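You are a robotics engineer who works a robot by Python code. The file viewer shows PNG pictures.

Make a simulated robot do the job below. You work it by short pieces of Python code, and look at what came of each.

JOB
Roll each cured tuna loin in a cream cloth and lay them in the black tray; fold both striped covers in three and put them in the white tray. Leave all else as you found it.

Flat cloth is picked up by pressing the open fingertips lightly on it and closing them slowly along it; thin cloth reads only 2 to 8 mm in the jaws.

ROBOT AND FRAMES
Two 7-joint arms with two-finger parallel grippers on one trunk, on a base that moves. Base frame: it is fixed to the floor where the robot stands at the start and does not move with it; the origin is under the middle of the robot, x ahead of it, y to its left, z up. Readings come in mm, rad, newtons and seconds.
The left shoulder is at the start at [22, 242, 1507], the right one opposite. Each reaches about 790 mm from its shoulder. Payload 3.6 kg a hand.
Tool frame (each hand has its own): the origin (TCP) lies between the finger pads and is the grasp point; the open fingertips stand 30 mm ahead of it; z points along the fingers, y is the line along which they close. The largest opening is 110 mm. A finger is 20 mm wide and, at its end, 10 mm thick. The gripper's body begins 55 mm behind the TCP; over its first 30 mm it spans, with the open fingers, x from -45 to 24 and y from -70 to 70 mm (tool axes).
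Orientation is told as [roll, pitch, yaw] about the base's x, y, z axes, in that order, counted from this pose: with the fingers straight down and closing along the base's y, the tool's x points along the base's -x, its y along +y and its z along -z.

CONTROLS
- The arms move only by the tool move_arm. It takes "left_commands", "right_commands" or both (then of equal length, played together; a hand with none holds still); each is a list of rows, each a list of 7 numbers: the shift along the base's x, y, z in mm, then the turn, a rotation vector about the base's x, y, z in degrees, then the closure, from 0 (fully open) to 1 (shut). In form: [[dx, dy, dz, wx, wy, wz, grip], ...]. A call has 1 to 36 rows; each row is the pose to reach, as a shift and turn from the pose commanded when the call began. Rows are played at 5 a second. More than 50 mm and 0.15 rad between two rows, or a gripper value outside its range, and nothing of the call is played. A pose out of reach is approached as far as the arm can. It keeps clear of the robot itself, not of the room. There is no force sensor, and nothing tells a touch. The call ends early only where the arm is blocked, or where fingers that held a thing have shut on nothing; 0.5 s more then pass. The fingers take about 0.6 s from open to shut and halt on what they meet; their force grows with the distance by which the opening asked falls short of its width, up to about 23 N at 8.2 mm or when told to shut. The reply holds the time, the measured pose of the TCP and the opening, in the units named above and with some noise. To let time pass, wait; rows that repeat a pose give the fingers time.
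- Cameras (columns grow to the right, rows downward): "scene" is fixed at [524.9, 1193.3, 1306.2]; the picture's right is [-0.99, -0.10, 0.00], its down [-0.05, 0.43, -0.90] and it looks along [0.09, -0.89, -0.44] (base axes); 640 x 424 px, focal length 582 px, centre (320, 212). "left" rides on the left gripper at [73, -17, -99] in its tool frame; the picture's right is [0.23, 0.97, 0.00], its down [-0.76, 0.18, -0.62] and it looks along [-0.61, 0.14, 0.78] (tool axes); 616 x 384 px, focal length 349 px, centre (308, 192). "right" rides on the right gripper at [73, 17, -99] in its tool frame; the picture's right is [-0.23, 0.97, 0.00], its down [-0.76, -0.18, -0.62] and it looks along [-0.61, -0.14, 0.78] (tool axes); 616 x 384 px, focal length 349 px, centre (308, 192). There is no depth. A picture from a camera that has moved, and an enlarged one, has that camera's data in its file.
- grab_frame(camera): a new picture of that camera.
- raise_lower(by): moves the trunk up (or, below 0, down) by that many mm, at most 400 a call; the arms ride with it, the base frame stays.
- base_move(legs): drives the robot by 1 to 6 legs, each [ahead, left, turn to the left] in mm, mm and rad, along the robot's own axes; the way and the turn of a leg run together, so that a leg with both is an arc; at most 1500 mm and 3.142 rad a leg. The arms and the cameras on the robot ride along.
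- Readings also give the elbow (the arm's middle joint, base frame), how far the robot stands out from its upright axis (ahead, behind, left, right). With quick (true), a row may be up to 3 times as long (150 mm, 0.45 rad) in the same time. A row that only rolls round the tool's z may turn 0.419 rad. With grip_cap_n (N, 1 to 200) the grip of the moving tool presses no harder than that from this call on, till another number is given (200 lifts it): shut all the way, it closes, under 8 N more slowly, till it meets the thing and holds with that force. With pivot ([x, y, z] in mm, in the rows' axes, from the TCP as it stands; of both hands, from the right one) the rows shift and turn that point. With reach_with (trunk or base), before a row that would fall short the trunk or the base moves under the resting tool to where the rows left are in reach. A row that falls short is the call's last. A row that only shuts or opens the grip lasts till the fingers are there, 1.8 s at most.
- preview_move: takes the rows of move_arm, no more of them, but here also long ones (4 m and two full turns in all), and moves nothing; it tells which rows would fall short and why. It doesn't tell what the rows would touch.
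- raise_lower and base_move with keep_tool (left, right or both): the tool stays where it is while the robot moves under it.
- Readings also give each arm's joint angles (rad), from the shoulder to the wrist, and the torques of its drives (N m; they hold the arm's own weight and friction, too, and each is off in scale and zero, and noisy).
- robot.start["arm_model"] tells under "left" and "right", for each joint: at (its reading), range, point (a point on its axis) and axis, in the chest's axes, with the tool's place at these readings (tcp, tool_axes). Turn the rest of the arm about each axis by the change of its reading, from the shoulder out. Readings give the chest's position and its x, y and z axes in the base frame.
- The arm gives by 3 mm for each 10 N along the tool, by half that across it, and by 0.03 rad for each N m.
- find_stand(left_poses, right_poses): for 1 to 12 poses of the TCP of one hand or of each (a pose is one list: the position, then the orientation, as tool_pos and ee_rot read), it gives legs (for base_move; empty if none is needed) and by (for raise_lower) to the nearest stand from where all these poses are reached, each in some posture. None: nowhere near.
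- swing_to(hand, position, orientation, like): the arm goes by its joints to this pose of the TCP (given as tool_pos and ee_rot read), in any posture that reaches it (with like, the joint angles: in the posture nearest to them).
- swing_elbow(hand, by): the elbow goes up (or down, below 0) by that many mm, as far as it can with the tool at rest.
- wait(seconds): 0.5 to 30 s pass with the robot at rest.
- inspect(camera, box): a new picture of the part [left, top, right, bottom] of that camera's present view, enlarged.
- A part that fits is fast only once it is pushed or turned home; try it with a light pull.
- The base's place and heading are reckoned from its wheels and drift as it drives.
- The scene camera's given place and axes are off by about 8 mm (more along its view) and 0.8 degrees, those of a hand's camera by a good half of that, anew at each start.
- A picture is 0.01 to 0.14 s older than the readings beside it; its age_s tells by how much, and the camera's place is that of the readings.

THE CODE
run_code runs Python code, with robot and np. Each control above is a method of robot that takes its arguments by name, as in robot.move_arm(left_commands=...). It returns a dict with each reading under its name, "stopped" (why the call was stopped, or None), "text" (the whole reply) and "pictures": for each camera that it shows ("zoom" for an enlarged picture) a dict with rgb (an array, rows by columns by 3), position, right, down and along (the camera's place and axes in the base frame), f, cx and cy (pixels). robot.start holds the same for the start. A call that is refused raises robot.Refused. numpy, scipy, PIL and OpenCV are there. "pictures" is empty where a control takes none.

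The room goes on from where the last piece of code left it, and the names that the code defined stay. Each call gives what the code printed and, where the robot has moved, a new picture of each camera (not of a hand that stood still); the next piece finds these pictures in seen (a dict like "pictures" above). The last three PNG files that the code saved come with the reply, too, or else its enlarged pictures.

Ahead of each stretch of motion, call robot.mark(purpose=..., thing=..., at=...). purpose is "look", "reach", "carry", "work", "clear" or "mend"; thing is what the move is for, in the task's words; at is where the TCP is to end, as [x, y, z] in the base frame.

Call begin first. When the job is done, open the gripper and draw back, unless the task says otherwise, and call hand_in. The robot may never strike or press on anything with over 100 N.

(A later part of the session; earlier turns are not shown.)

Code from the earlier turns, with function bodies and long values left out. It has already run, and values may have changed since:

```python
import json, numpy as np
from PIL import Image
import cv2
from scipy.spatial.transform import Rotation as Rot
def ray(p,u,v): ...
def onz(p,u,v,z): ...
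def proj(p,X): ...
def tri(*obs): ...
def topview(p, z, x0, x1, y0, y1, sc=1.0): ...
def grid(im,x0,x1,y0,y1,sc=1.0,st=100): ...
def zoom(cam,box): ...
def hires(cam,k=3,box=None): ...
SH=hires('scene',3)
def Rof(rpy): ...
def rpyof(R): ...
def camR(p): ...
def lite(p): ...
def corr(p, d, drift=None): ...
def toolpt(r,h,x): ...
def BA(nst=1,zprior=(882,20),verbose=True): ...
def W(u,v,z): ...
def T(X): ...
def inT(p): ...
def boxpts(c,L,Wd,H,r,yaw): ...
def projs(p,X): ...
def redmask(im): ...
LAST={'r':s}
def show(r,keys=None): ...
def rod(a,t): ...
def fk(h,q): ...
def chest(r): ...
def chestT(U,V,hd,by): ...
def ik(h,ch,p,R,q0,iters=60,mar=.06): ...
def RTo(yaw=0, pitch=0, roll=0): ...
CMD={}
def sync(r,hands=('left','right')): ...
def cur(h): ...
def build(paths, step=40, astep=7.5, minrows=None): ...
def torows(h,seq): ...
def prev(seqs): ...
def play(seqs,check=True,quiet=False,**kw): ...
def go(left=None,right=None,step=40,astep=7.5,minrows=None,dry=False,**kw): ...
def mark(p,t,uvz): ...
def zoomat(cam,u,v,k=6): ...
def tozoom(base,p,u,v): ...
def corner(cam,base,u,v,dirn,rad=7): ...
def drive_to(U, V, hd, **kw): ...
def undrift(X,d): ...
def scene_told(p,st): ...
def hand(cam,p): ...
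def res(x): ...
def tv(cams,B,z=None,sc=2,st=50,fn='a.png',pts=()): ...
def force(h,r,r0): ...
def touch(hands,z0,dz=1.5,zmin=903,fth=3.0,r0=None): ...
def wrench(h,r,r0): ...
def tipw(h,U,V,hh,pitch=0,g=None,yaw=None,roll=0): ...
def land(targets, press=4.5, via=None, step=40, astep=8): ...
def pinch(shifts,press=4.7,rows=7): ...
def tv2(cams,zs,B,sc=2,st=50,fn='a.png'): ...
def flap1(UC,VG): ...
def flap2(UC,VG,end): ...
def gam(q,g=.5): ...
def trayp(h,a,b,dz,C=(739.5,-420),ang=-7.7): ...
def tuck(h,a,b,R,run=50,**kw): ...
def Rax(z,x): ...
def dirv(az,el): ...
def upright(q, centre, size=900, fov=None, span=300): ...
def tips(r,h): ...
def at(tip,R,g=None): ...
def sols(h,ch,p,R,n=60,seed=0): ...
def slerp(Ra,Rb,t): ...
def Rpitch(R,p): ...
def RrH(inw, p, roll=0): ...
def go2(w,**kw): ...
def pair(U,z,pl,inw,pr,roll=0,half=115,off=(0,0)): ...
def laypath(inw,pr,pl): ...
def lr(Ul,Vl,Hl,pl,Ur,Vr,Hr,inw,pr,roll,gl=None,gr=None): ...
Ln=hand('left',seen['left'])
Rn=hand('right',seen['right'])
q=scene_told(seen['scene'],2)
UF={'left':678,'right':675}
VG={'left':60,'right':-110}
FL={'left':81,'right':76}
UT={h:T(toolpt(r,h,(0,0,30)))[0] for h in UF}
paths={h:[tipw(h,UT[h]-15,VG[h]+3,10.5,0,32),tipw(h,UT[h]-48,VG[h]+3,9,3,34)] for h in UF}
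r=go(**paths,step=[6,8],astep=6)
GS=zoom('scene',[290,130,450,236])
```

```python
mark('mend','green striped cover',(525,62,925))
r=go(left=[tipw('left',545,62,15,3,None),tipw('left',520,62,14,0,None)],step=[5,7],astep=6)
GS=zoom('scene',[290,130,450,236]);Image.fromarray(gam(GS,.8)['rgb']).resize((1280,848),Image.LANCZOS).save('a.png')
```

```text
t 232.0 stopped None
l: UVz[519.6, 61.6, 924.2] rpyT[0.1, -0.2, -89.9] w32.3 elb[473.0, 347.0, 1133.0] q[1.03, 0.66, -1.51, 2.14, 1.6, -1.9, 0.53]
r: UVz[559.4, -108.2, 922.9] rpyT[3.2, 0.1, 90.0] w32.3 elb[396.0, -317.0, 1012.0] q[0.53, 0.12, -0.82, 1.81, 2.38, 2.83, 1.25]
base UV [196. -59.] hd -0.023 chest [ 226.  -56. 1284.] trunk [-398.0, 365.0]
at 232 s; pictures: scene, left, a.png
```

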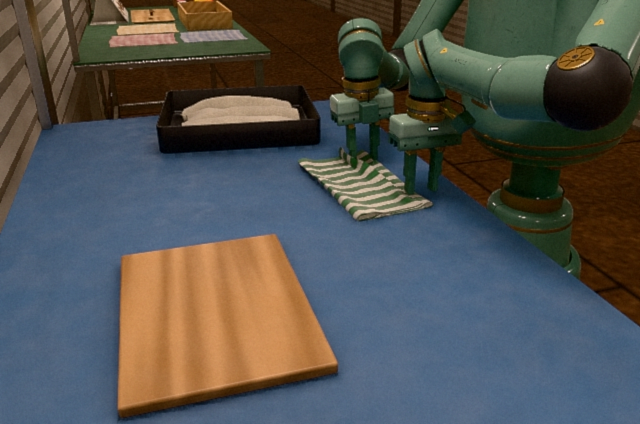

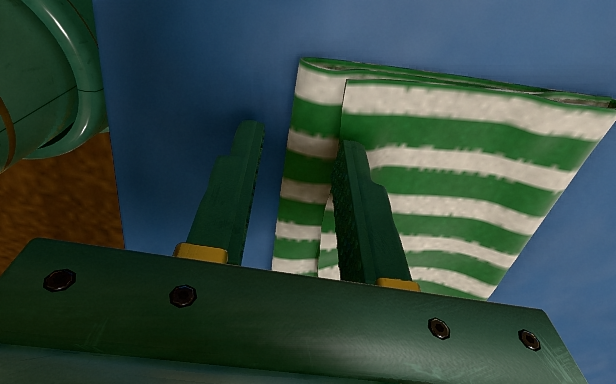

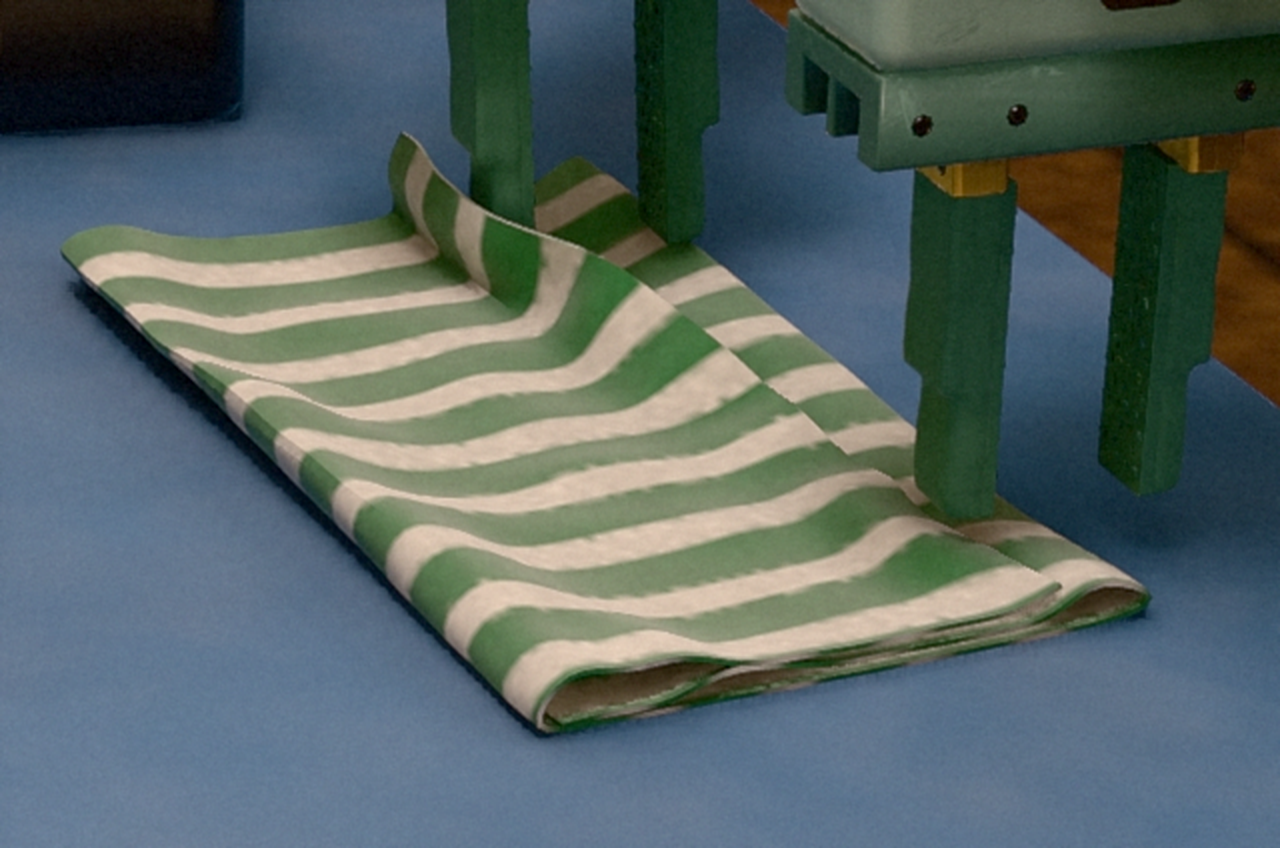

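```python
mark('clear','green striped cover',(530,-108,935))
r=go(right=[tipw('right',528,-108,17,0,None)],step=10,quiet=True)
mark('reach','green striped cover',(590,90,912))
r=go(left=[((530,66,965),RTo(-80),40),((600,110,1000),RTo(0),46)],right=[((535,-110,968),RTo(100),40),((600,-150,1000),RTo(180),46)],astep=8.2,step=30)
Z=zoom('scene',[280,130,450,242]);q=scene_told(Z,2);Image.fromarray(gam(Z,.8)['rgb']).resize((1280,848),Image.LANCZOS).save('a.png')
Ln=hand('left',robot.grab_frame(camera='left')['pictures']['left']);Rn=hand('right',robot.grab_frame(camera='right')['pictures']['right'])
tv2([Ln,Rn,q],[883,887,885],(490,720,-200,150),sc=1.4,fn='b.png')
```

```text
t 236.3 stopped None
l: UVz[599.5, 110.5, 1000.1] rpyT[-0.1, -0.1, 0.2] w46.4 elb[488.0, 377.0, 1211.0] q[1.34, 0.78, -1.52, 2.03, 1.89, -1.84, 1.86]
r: UVz[601.8, -151.6, 1000.3] rpyT[0.1, -0.2, 179.9] w46.4 elb[466.0, -383.0, 1082.0] q[0.87, 0.33, -0.93, 1.88, 2.88, 2.72, -0.04]
base UV [196. -59.] hd -0.023 chest [ 226.  -57. 1284.] trunk [-398.0, 365.0]
at 236 s; pictures: scene, right, left, a.png, b.png
```

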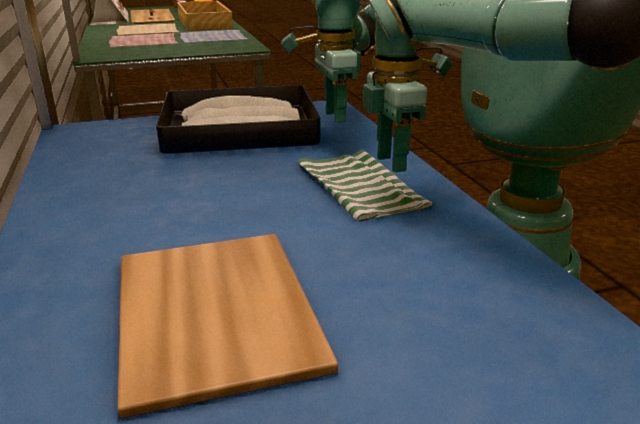

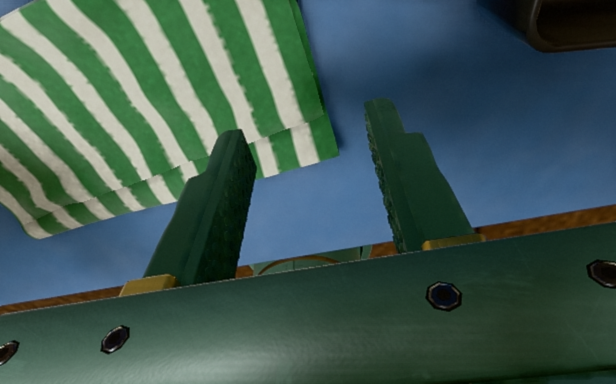

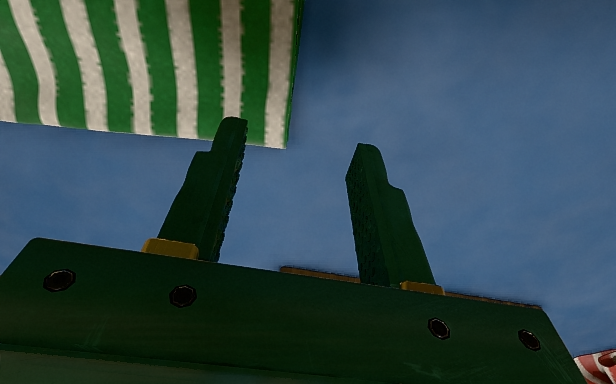

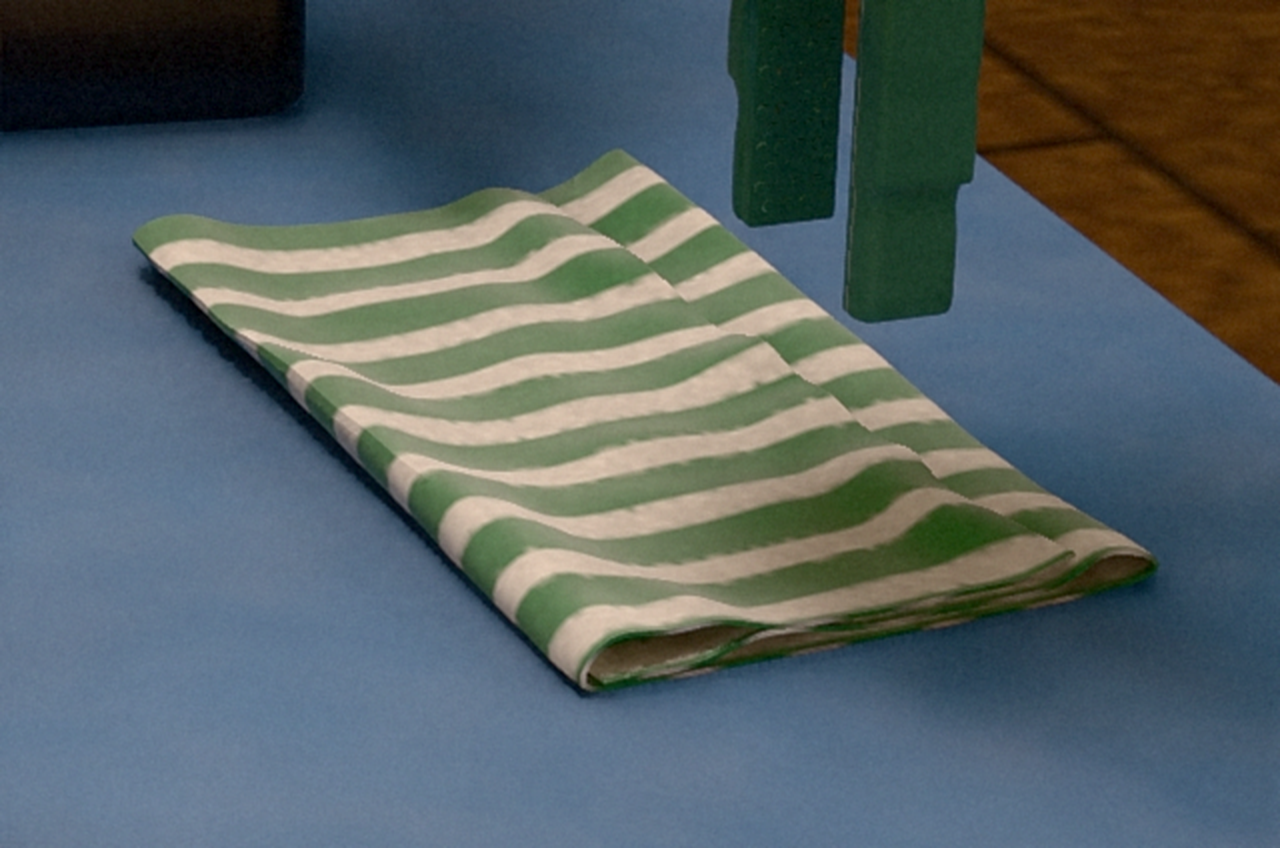

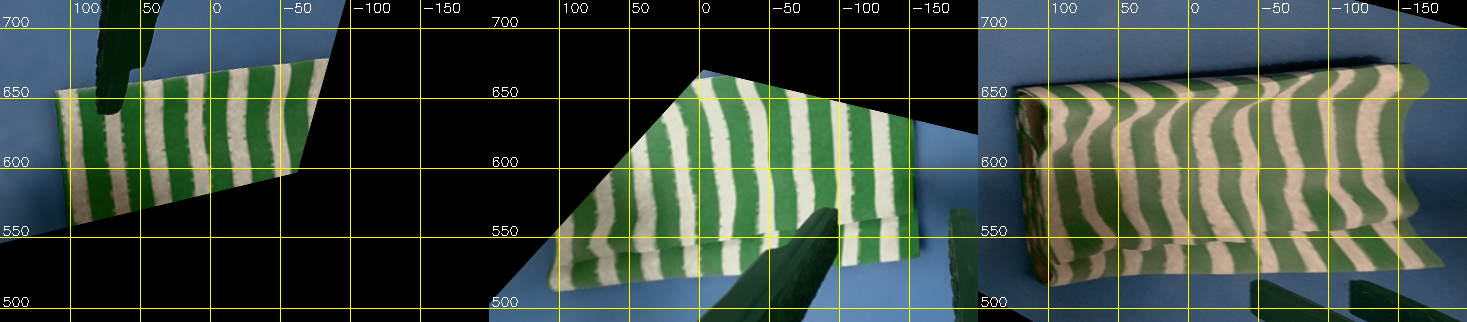

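```python
sync(LAST['r'])
def Rend(h,yaw,phi): # closing along V, outer finger lower by phi
    base=0 if h=='left' else 180
    return Rot.from_euler('z',yaw,degrees=True).as_matrix()@RTo(base,0,-phi if h=='left' else phi)
for h in('left','right'):
    R=Rend(h,4,3);print(h,[(R@[0,y,30]).round(1) for y in(-22,22)])
ENDP={'left':np.array([590,88.]),'right':np.array([607,-138.])};ZC={'left':910.2,'right':913.4}
def endw(h,dz,phi,w=None,dv=0,yaw=4):
    sg=1 if h=='left' else -1;t=np.radians(yaw)
    return at((ENDP[h][0]-sg*dv*np.sin(t),ENDP[h][1]+sg*dv*np.cos(t),ZC[h]-30+dz),Rend(h,yaw,phi),w)
r=go(**{h:[endw(h,20,3,44),endw(h,-2.5,3,44)] for h in ENDP},step=[35,7])
for h in ENDP:
    w=r[h+'_gripper_width']/2;print(h,[(y,T(toolpt(r,h,(0,y,30))).round(1)) for y in(-w-7,-w,w,w+7)],ZC[h]-30)
```

```text
left [array([  1.6, -23.5, -28.8]), array([ -1.4,  20.4, -31.1])]
right [array([ -1.6,  23.5, -28.8]), array([  1.4, -20.4, -31.1])]
t 238.0 stopped None
l: UVz[590.3, 88.6, 910.3] rpyT[-3.0, -0.1, 3.6] w43.5 elb[477.0, 359.0, 1156.0] q[1.12, 0.7, -1.53, 1.91, 1.6, -1.64, 1.81]
r: UVz[606.7, -138.8, 913.5] rpyT[-3.0, 0.4, -176.0] w43.5 elb[398.0, -330.0, 1014.0] q[0.53, 0.15, -0.69, 1.73, 2.61, 2.52, -0.3]
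base UV [196. -59.] hd -0.023 chest [ 226.  -56. 1285.] trunk [-398.0, 365.0]
left [(-28.75, array([592.2,  58.4, 881.8])), (-21.75, array([591.8,  65.4, 881.5])), (21.75, array([589.1, 108.7, 879.2])), (28.75, array([588.6, 115.7, 878.8]))] 880.2
right [(-28.75, array([ 604.8, -108.6,  885. ])), (-21.75, array([ 605.3, -115.5,  884.7])), (21.75, array([ 608.3, -158.9,  882.4])), (28.75, array([ 608.8, -165.8,  882. ]))] 883.4
at 238 s; pictures: scene, right, left
```

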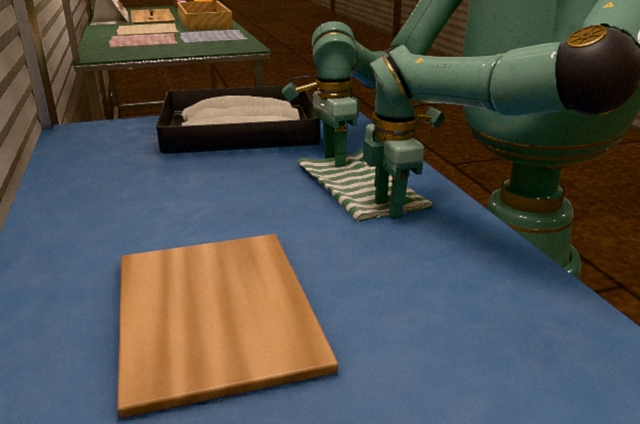

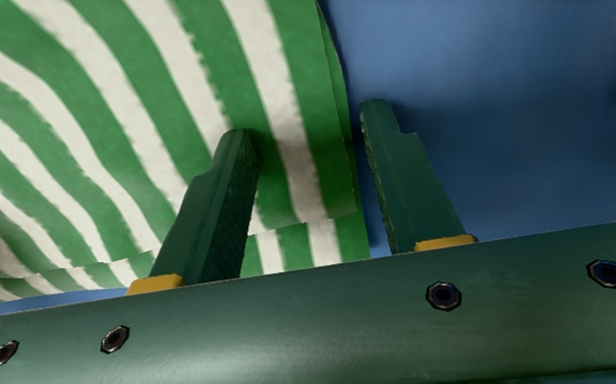

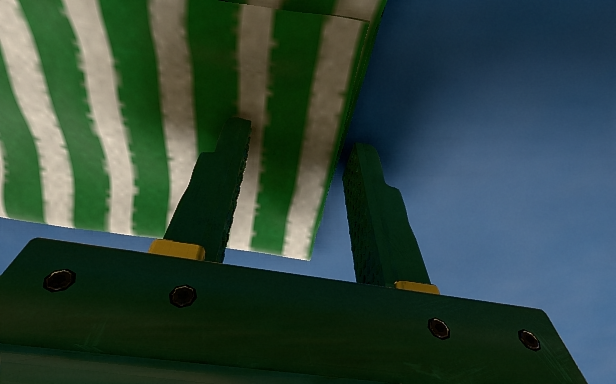

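```python
mark('work','green striped cover',(591,68,910))
r=go(**{h:[endw(h,-3.5,3,44),endw(h,-3.5,4,0,dv=-19)] for h in ENDP},minrows=[1,8],grip_cap_n=200)
Z=zoom('scene',[290,130,450,236]);Image.fromarray(gam(Z,.8)['rgb']).resize((1280,848),Image.LANCZOS).save('a.png')
```

```text
t 240.3 stopped None
l: UVz[591.8, 70.6, 910.9] rpyT[-3.9, 0.1, 4.0] w10.2 elb[484.0, 348.0, 1152.0] q[1.12, 0.66, -1.53, 1.88, 1.6, -1.64, 1.83]
r: UVz[605.5, -121.4, 914.3] rpyT[-4.1, 0.4, -175.8] w8.6 elb[398.0, -315.0, 1013.0] q[0.53, 0.1, -0.69, 1.7, 2.6, 2.5, -0.29]
base UV [196. -59.] hd -0.023 chest [ 225.  -56. 1285.] trunk [-398.0, 365.0]
at 240 s; pictures: scene, right, left, a.png
```

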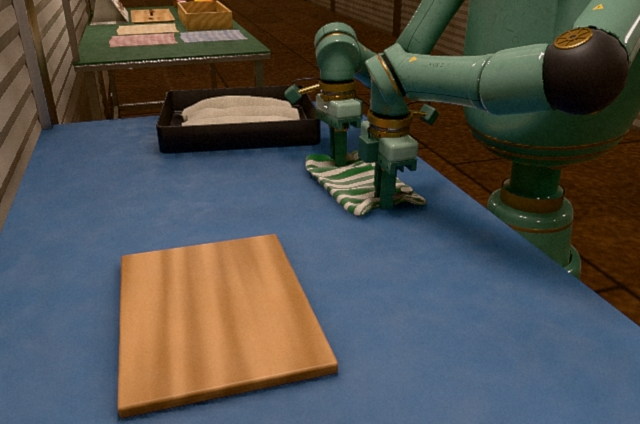

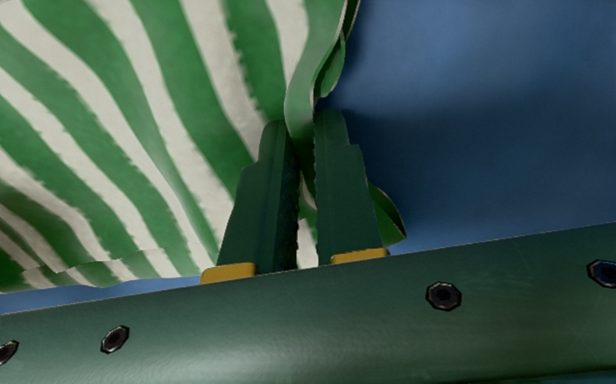

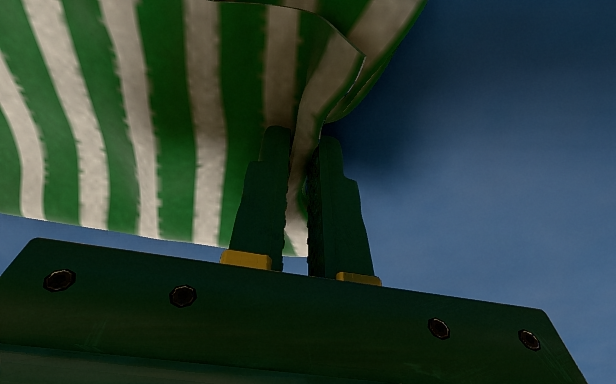

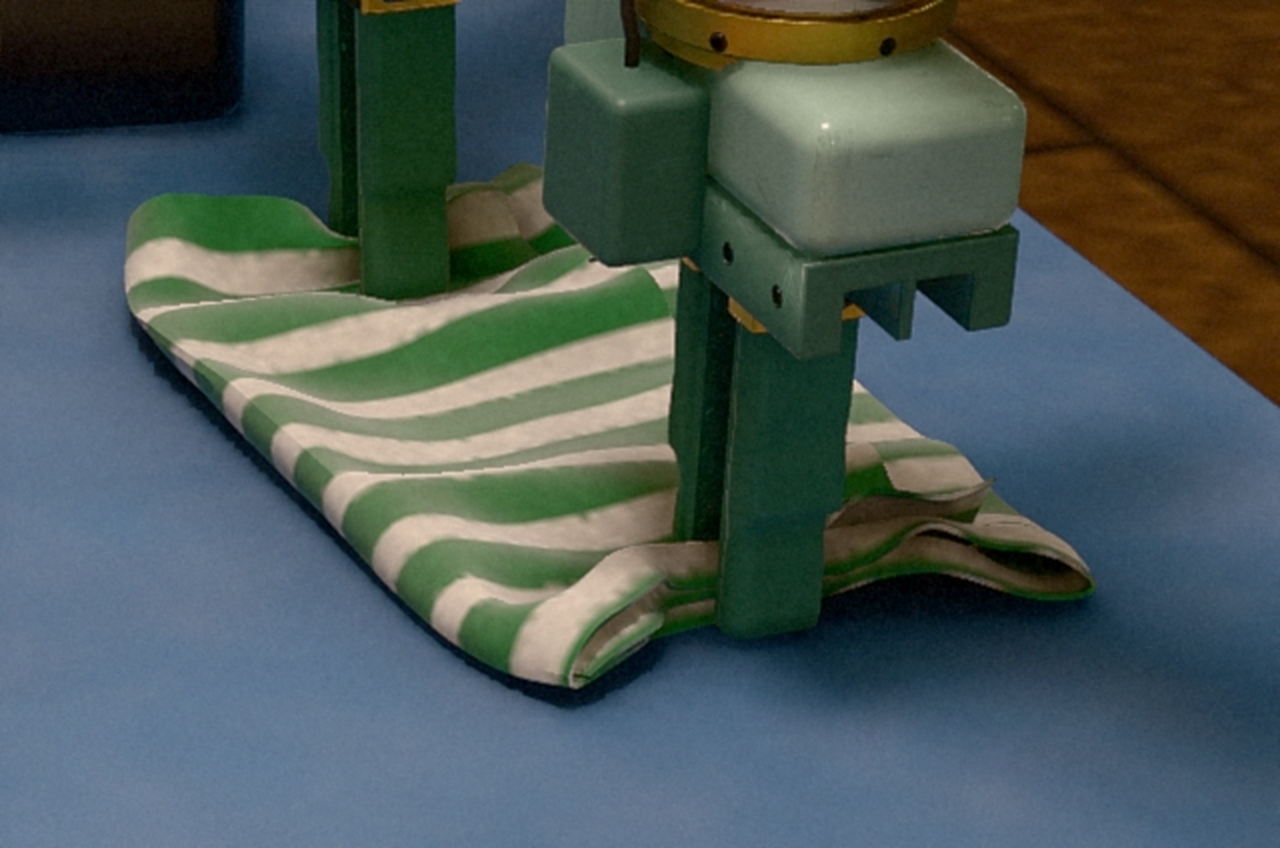

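```python
mark('carry','folded green striped cover',(690,40,1035))
r=go(left=[at((593,71,915),Rend('left',4,4)),at((680,42,1005),Rend('left',0,6))],right=[at((606,-122,918),Rend('right',4,4)),at((680,-156,1008),Rend('right',0,6))],step=[12,25])
Z=zoom('scene',[250,60,450,192]);Image.fromarray(gam(Z,.8)['rgb']).save('a.png')
```

```text
t 243.0 stopped None
l: UVz[679.6, 44.1, 1035.5] rpyT[-5.9, 0.3, -0.4] w7.7 elb[531.0, 311.0, 1218.0] q[1.4, 0.53, -1.42, 1.65, 1.99, -1.85, 1.7]
r: UVz[679.3, -158.6, 1038.6] rpyT[-6.2, 0.3, -179.9] w4.8 elb[485.0, -348.0, 1093.0] q[0.92, 0.2, -0.67, 1.62, 2.72, 2.8, -0.41]
base UV [196. -59.] hd -0.023 chest [ 226.  -56. 1284.] trunk [-398.0, 365.0]
at 243 s; pictures: scene, right, left, a.png
```

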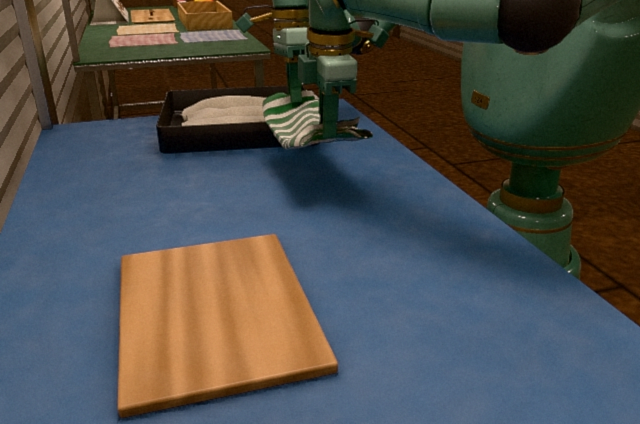

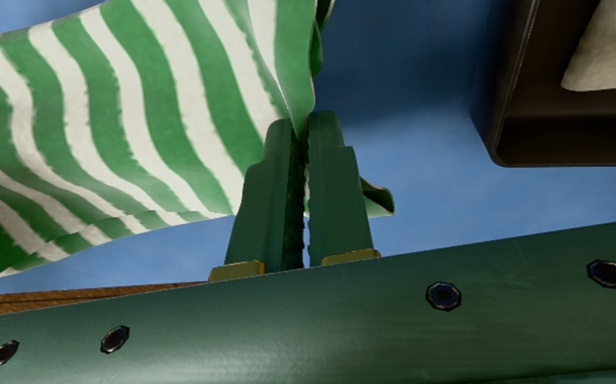

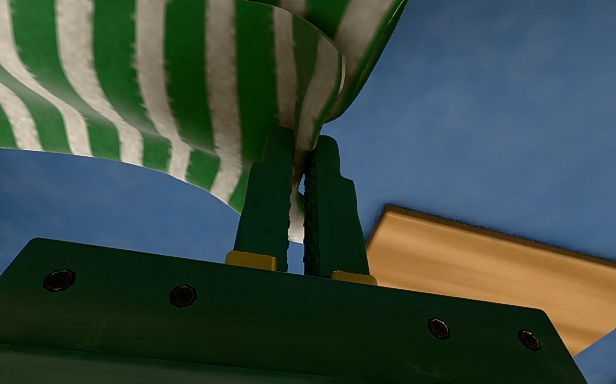

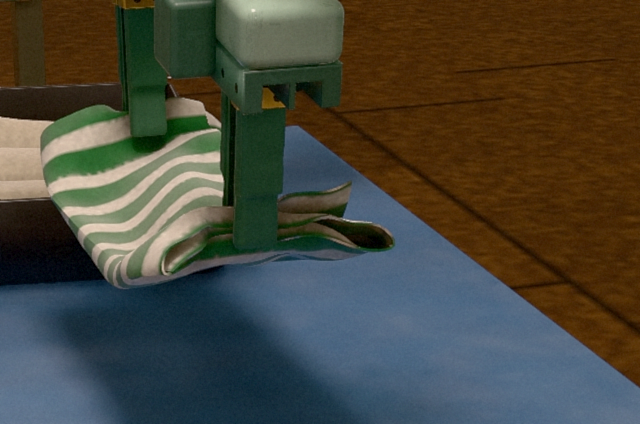

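```python
mark('carry','folded green striped cover',(700,1000,915))
r=drive_to(196,895,-0.02)
Ln=hand('left',robot.grab_frame(camera='left')['pictures']['left']);Rn=hand('right',robot.grab_frame(camera='right')['pictures']['right'])
tv2([Ln,Rn],[880+55,883+55],(440,900,700,1130),sc=1.4,fn='b.png')
```

```text
t 249.0 stopped None
l: UVz[693.6, 979.7, 1034.7] rpyT[-5.9, 0.3, -1.9] w7.7 elb[550.0, 1250.0, 1217.0] q[1.4, 0.53, -1.42, 1.65, 1.99, -1.85, 1.7]
r: UVz[687.6, 776.8, 1037.4] rpyT[-6.3, 0.3, 178.6] w4.8 elb[487.0, 593.0, 1093.0] q[0.91, 0.2, -0.67, 1.62, 2.71, 2.8, -0.41]
base UV [205. 893.] hd -0.051 chest [ 237.  891. 1284.] trunk [-398.0, 365.0]
at 249 s; pictures: scene, right, left, b.png
```

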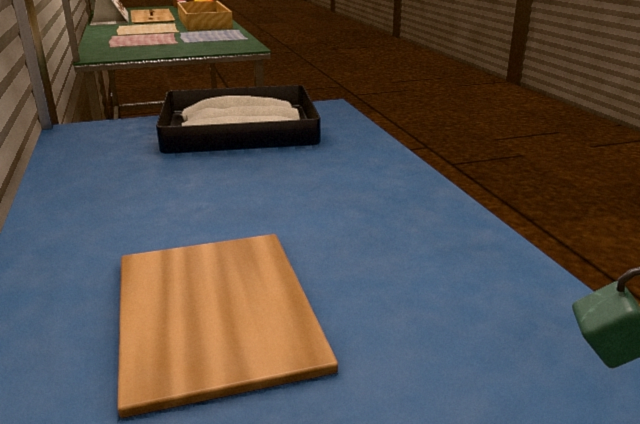

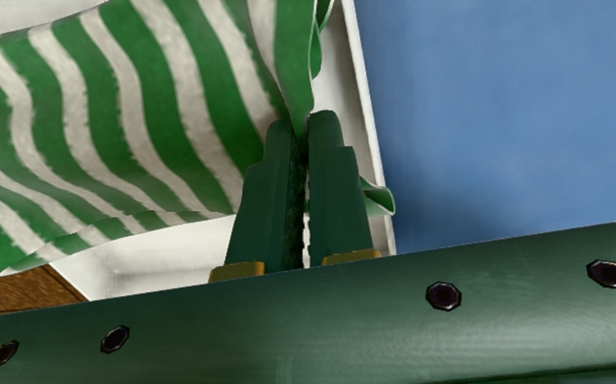

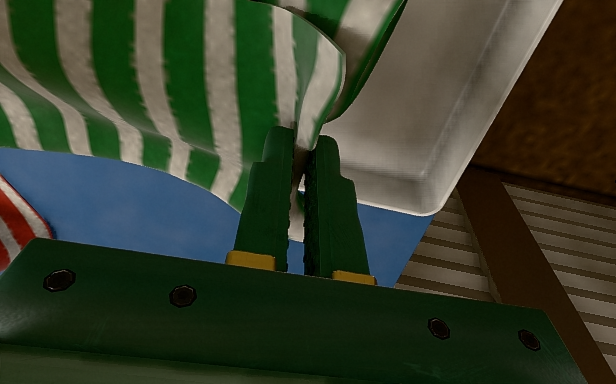

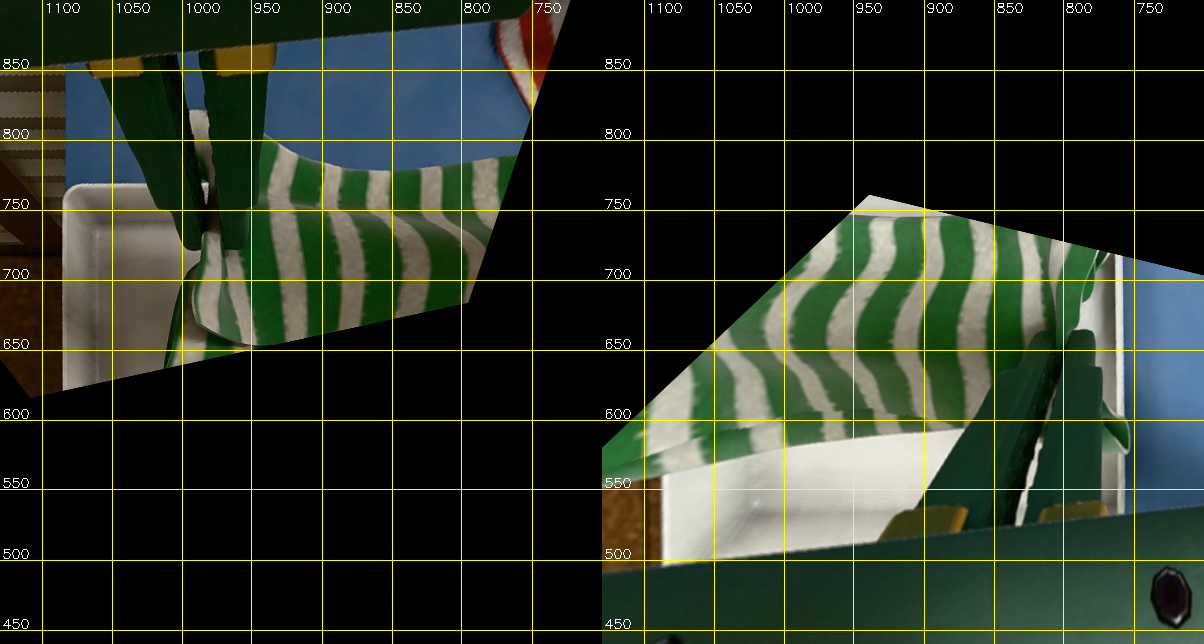

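```python
sync(LAST['r'])
ZC={'left':909.7,'right':913.5}
def tw(h,U,V,H,phi=3,g=None,yaw=0): return at((U,V,ZC[h]-30+H),Rend(h,yaw,phi),g)
mark('carry','folded green striped cover',(690,1022,928))
r=go(left=[tw('left',690,1021,100),tw('left',690,1023,40),tw('left',690,1024,18,0)],right=[tw('right',690,823,100),tw('right',690,821,40),tw('right',690,820,18,0)],step=[25,20,10],quiet=True)
mark('clear','folded green striped cover',(680,1030,1010))
r=go(left=[tw('left',690,1039,18,0,42)],right=[tw('right',690,805,18,0,42)],minrows=[3],quiet=True)
r=go(left=[tw('left',689,1039,60,0,42),tw('left',660,1010,125,0,42)],right=[tw('right',689,805,60,0,42),tw('right',720,830,125,0,42)],step=[20,30])
```

```text
t 255.1 stopped None
l: UVz[659.9, 1010.9, 1034.7] rpyT[0.0, -0.1, 0.1] w42.2 elb[541.0, 1276.0, 1232.0] q[1.45, 0.62, -1.5, 1.83, 2.01, -1.9, 1.87]
r: UVz[719.3, 831.1, 1039.1] rpyT[0.1, 0.0, -180.0] w42.2 elb[512.0, 661.0, 1120.0] q[1.02, -0.02, -0.72, 1.32, 2.54, 2.79, -0.48]
base UV [205. 893.] hd -0.051 chest [ 237.  891. 1285.] trunk [-398.0, 365.0]
at 255 s; pictures: scene, right, left
```

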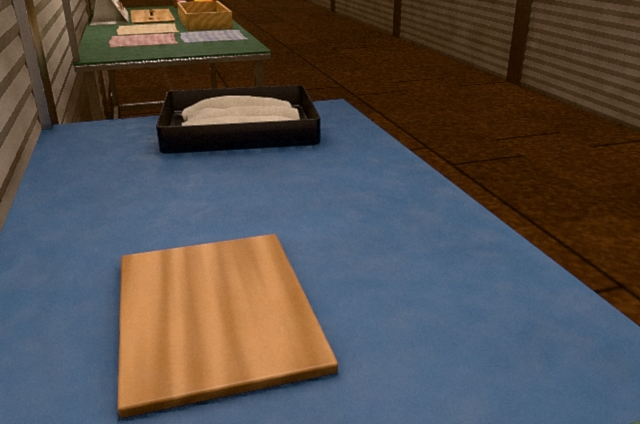

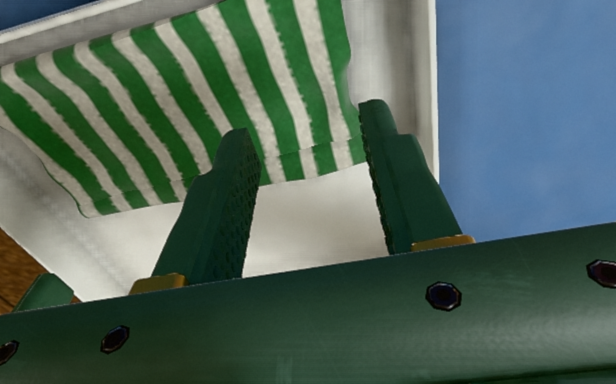

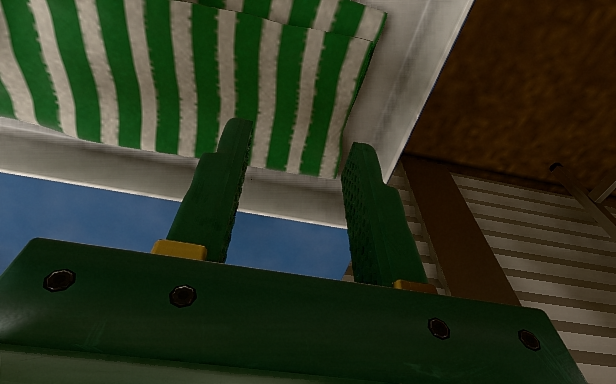

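```python
Ln=hand('left',seen['left']);Rn=hand('right',seen['right'])
tv2([Ln,Rn],[886,890],(470,800,740,1100),sc=1.4,fn='b.png')
Rv=Rax(dirv(0,42),[1,0,0])
mark('reach','red striped cover',(860,650,915))
r=go(right=[at((770,740,1040),slerp(CMD['right'][1],Rv,.45),70),at((845,630,1070),Rv,100)],astep=8.2)
RC=hand('right',hires('right',2,(60,0,560,290)))
B=(780,1130,470,800);Image.fromarray(gam({'rgb':grid(topview(RC,895,*B,sc=2.6),*B,sc=2.6,st=50)},.85)['rgb']).save('a.png')
```

```text
t 257.1 stopped None
l: UVz[659.7, 1011.0, 1034.6] rpyT[0.0, 0.0, 0.1] w42.2 elb[541.0, 1276.0, 1231.0] q[1.44, 0.62, -1.5, 1.83, 2.01, -1.9, 1.87]
r: UVz[821.7, 630.9, 1091.1] rpyT[0.1, 48.0, 179.8] w100.2 elb[448.0, 637.0, 1046.0] q[0.69, 0.01, -0.02, 1.7, 2.63, 1.78, -0.56]
base UV [205. 893.] hd -0.051 chest [ 237.  892. 1285.] trunk [-398.0, 365.0]
at 257 s; pictures: scene, right, b.png, a.png
```

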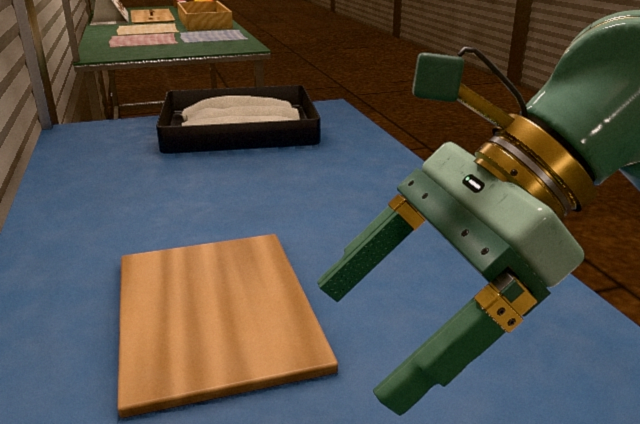

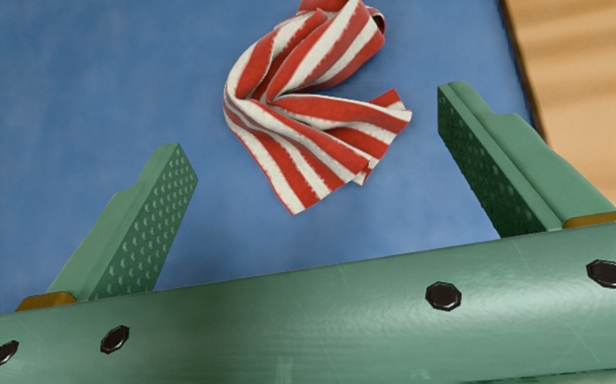

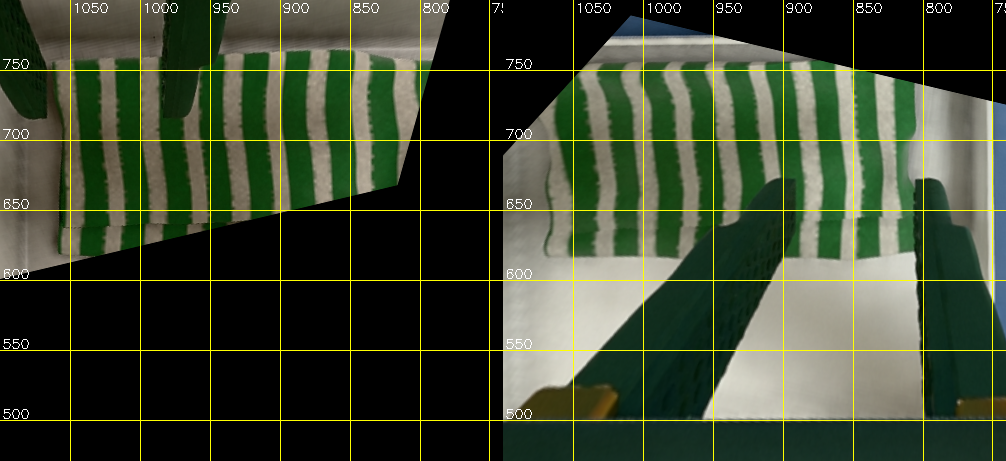

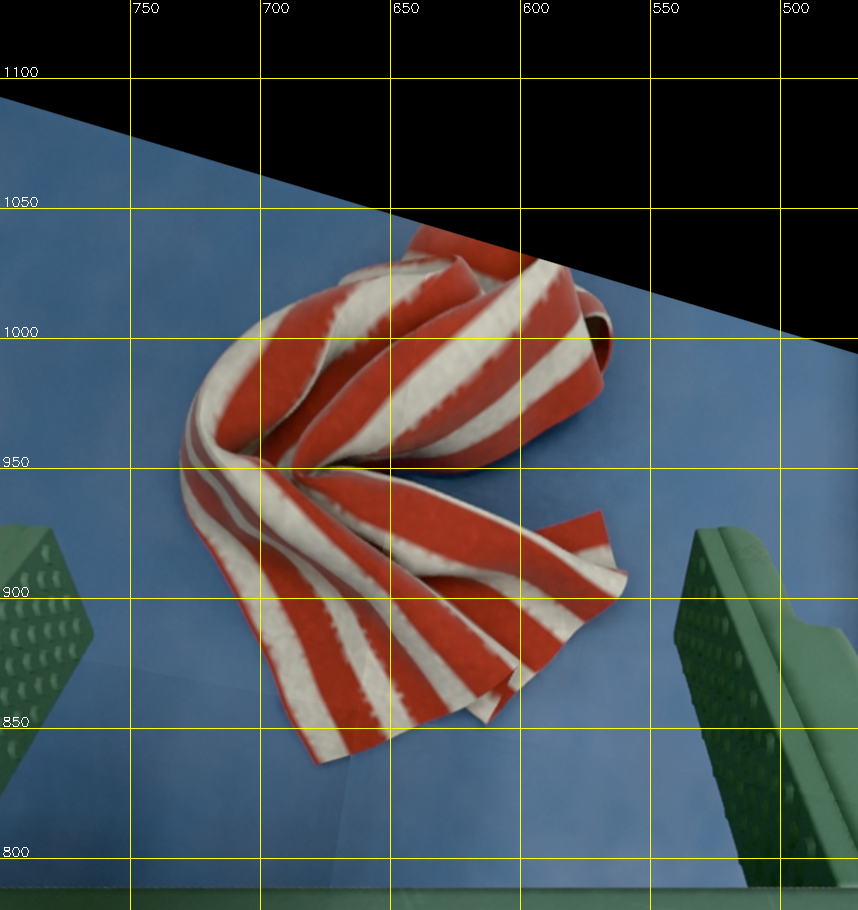

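```python
e_=np.array([.92,.39,0]);f_=np.array([.39,-.92,0]);Bc=np.array([838.3,679,883.5])
tl=28;Rc_=Rax(dirv(23,90-tl),e_)
def lowat(P,g): return (np.array(P,float)-Rc_@[-10,0,30],Rc_,g)
P=Bc+16*e_+21*f_
print(Rc_@[-10,0,30],Rc_@[10,0,30])
r=go(right=[lowat(P+[-6,-2,45],38),lowat(P+[0,0,12],38),lowat(P+[0,0,-4],38)],step=[35,18,6],astep=8)
print(T(toolpt(r,'right',(-10,0,30))),P)
```

```text
[  4.835   2.058 -31.183] [ 21.094   8.948 -21.794]
t 259.2 stopped None
l: UVz[658.9, 1011.2, 1034.6] rpyT[0.0, -0.1, 0.1] w42.2 elb[541.0, 1276.0, 1231.0] q[1.44, 0.62, -1.5, 1.83, 2.01, -1.9, 1.87]
r: UVz[855.5, 665.4, 914.5] rpyT[0.3, 28.3, -156.8] w38.4 elb[488.0, 681.0, 1089.0] q[0.88, -0.18, 0.36, 0.9, 2.63, 1.47, -1.08]
base UV [205. 893.] hd -0.051 chest [ 236.  892. 1285.] trunk [-398.0, 365.0]
[860.549 667.443 883.346] [861.21 665.92 883.5 ]
at 259 s; pictures: scene, right
```

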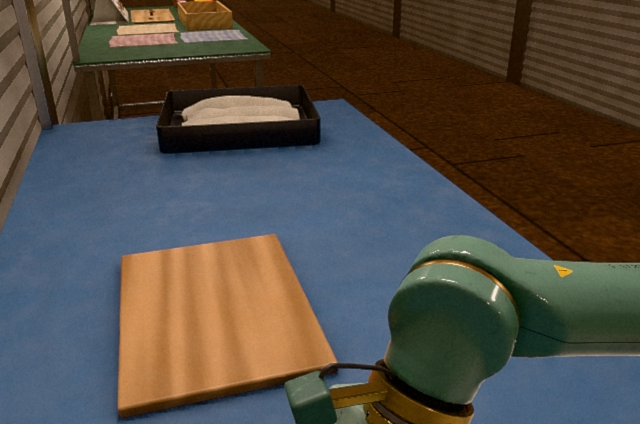

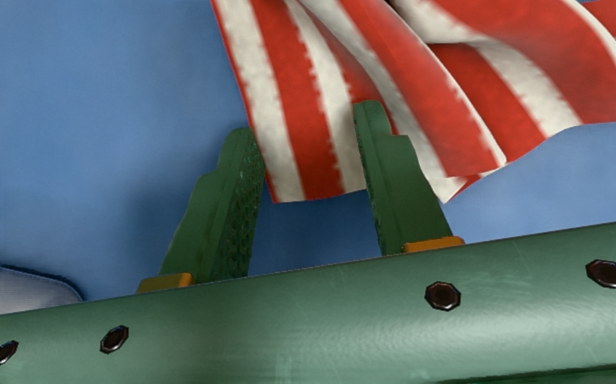

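```python
mark('work','red striped cover',(830,640,1000))
r=go(right=[lowat(P+[0,0,-5],38),lowat(P+[0,0,-5]+17*f_,0)],minrows=[1,7],grip_cap_n=200,quiet=True);print(r['right_gripper_width'])
r=go(right=[(cur('right')+[-10,-5,80],None,0)],step=20)
```

```text
6.4
t 262.8 stopped None
l: UVz[659.8, 1011.0, 1034.5] rpyT[0.0, 0.0, 0.1] w42.2 elb[541.0, 1276.0, 1231.0] q[1.44, 0.62, -1.5, 1.83, 2.01, -1.9, 1.87]
r: UVz[852.5, 644.4, 990.3] rpyT[-0.1, 28.0, -157.1] w2.2 elb[495.0, 675.0, 1097.0] q[0.91, -0.15, 0.32, 1.11, 2.52, 1.8, -1.2]
base UV [205. 893.] hd -0.051 chest [ 237.  891. 1284.] trunk [-398.0, 365.0]
at 263 s; pictures: scene, right
```

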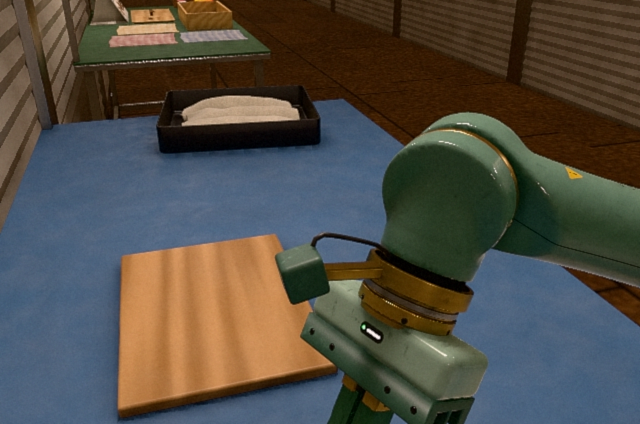

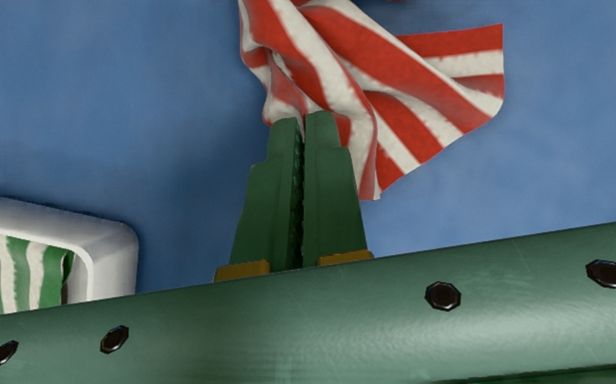

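```python
Rq=Rax(dirv(9,25),[0,-1,0]);Rnow=CMD['right'][1]
mark('carry','red striped cover',(750,700,1412))
r=go(right=[at((850,650,1180),slerp(Rnow,Rq,.45)),at((780,720,1400),Rq)],step=35,astep=8)
```

```text
t 266.2 stopped None
l: UVz[659.9, 1010.9, 1034.6] rpyT[0.0, 0.0, 0.1] w42.2 elb[542.0, 1276.0, 1232.0] q[1.44, 0.62, -1.5, 1.83, 2.01, -1.9, 1.87]
r: UVz[752.7, 717.0, 1413.4] rpyT[-64.9, -3.3, 97.2] w2.2 elb[545.0, 690.0, 1207.0] q[1.3, -0.18, -0.05, 1.89, 2.07, 2.62, 0.54]
base UV [205. 893.] hd -0.051 chest [ 237.  891. 1285.] trunk [-398.0, 365.0]
at 266 s; pictures: scene, right
```

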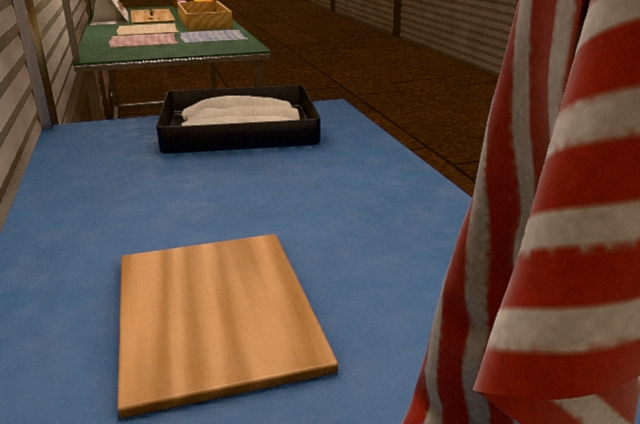

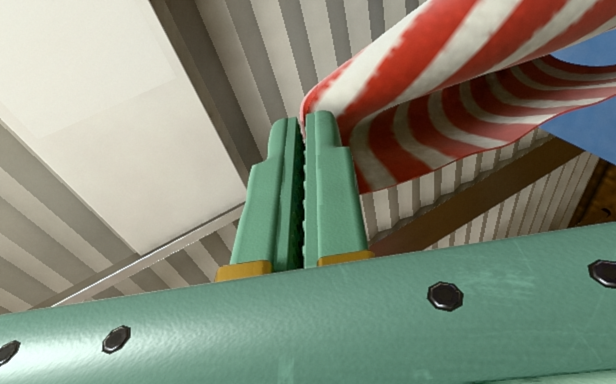

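```python
mark('carry','red striped cover',(705,100,1412))
r=drive_to(155,262,-0.015)
Z=zoom('scene',[130,0,450,212]);Image.fromarray(gam(Z,.8)['rgb']).resize((1280,848),Image.LANCZOS).save('a.png')
```

```text
t 270.8 stopped None
l: UVz[607.1, 365.6, 1034.9] rpyT[0.0, 0.0, 1.8] w42.2 elb[481.0, 627.0, 1232.0] q[1.44, 0.61, -1.5, 1.82, 2.01, -1.9, 1.87]
r: UVz[708.3, 74.3, 1412.8] rpyT[-65.1, -3.5, 99.1] w2.2 elb[502.0, 43.0, 1206.0] q[1.3, -0.18, -0.04, 1.89, 2.08, 2.62, 0.53]
base UV [161. 231.] hd -0.019 chest [ 188.  234. 1285.] trunk [-398.0, 365.0]
at 271 s; pictures: scene, right, left, a.png
```

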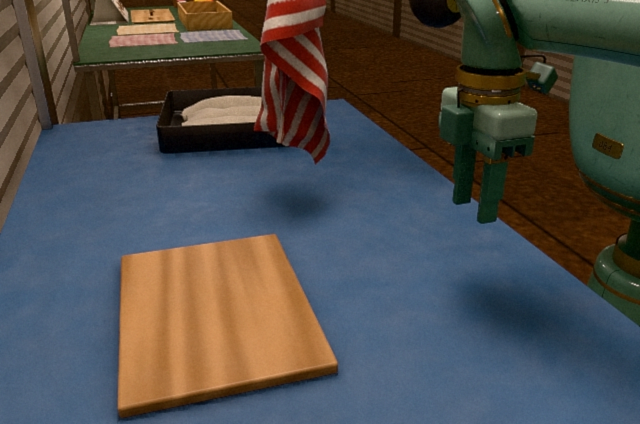

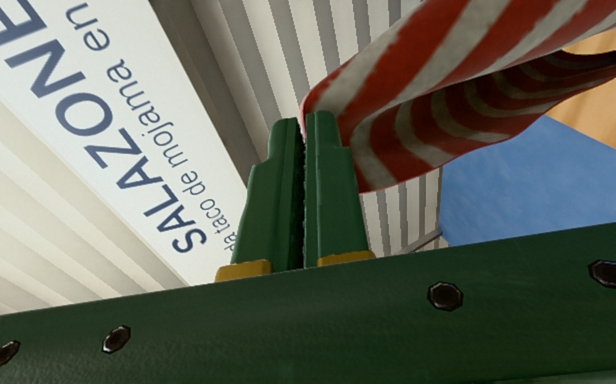

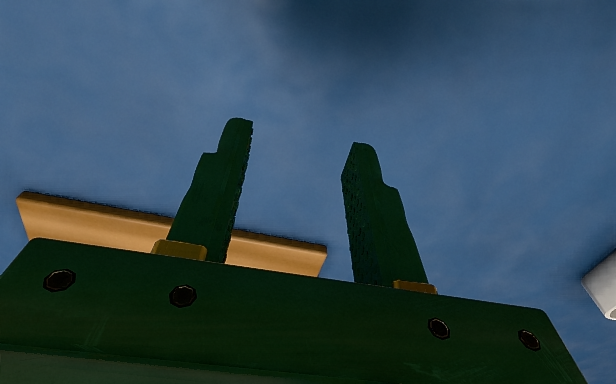

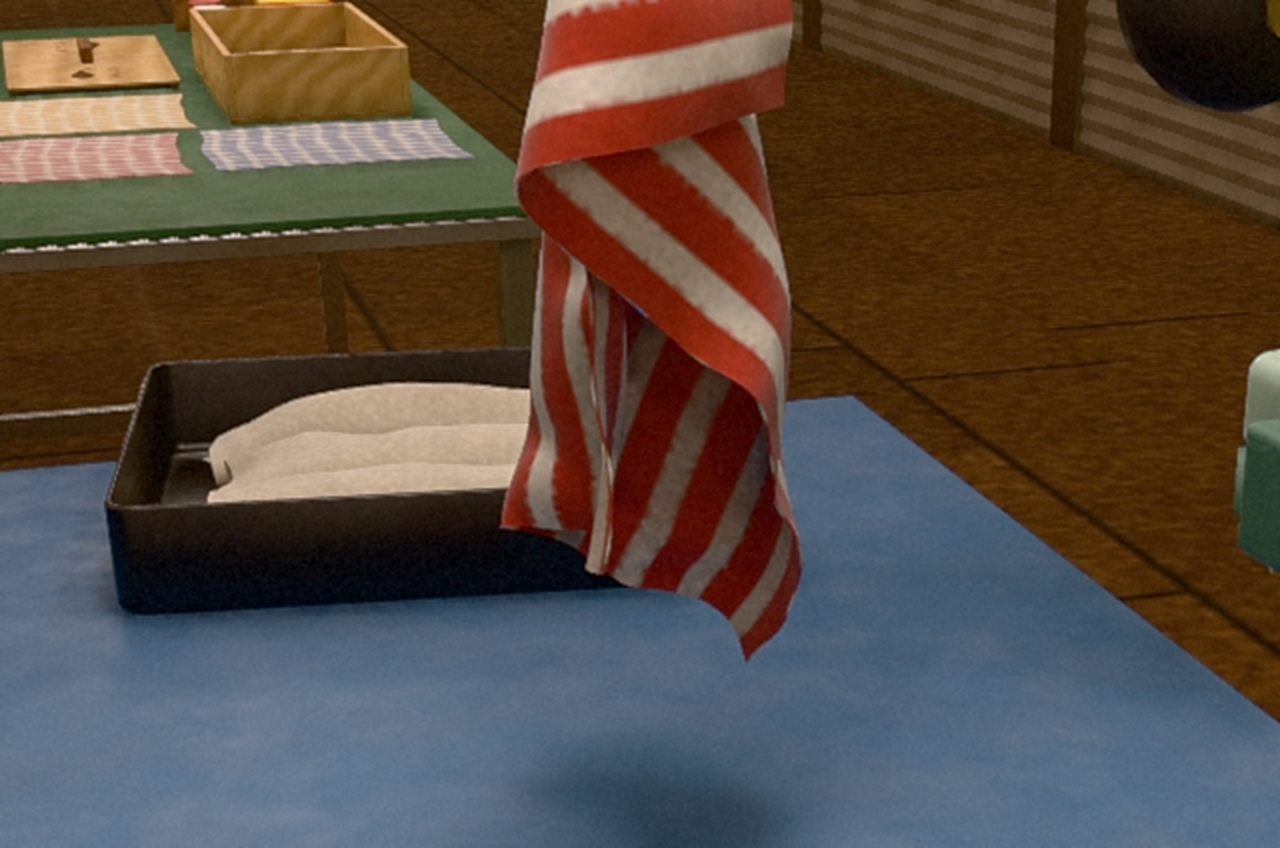

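```python
r10=LAST['r']
Z1=zoom('scene',[420,150,527,235]);q=scene_told(Z1,2);v=gam(Z1,.7)['rgb'].copy()
for k,X in tips(r10,'left'):
    uv=proj(q,X);print(k,uv.round());cv2.circle(v,tuple(int(a) for a in uv),2,(255,255,0),-1)
Image.fromarray(v).save('a.png')
q=scene_told(Z,2);o,d=ray(q,783/2,105/2)
for V in(80,100,120): print(o+d*(V-o[1])/d[1])
Ln=hand('left',seen['left']);print('board',onz(Ln,21,192,880),onz(Ln,327,246,880),'tray',onz(Ln,583,279,880))
q=scene_told(SH,2);print('board scene',onz(q,1015,1119,882),onz(q,830,702,895))
```

```text
(-10, -1) [257. 278.]
(10, -1) [333. 265.]
(-10, 1) [362. 355.]
(10, 1) [440. 341.]
[ 693.96    80.    1171.197]
[ 700.467  100.    1174.156]
[ 706.974  120.    1177.114]
board [796.096 141.381 880.   ] [793.731 441.244 880.   ] tray [770.937 750.615 880.   ]
board scene [796.226 434.109 882.   ] [789.423 142.504 895.   ]
at 274 s; pictures: a.png
```

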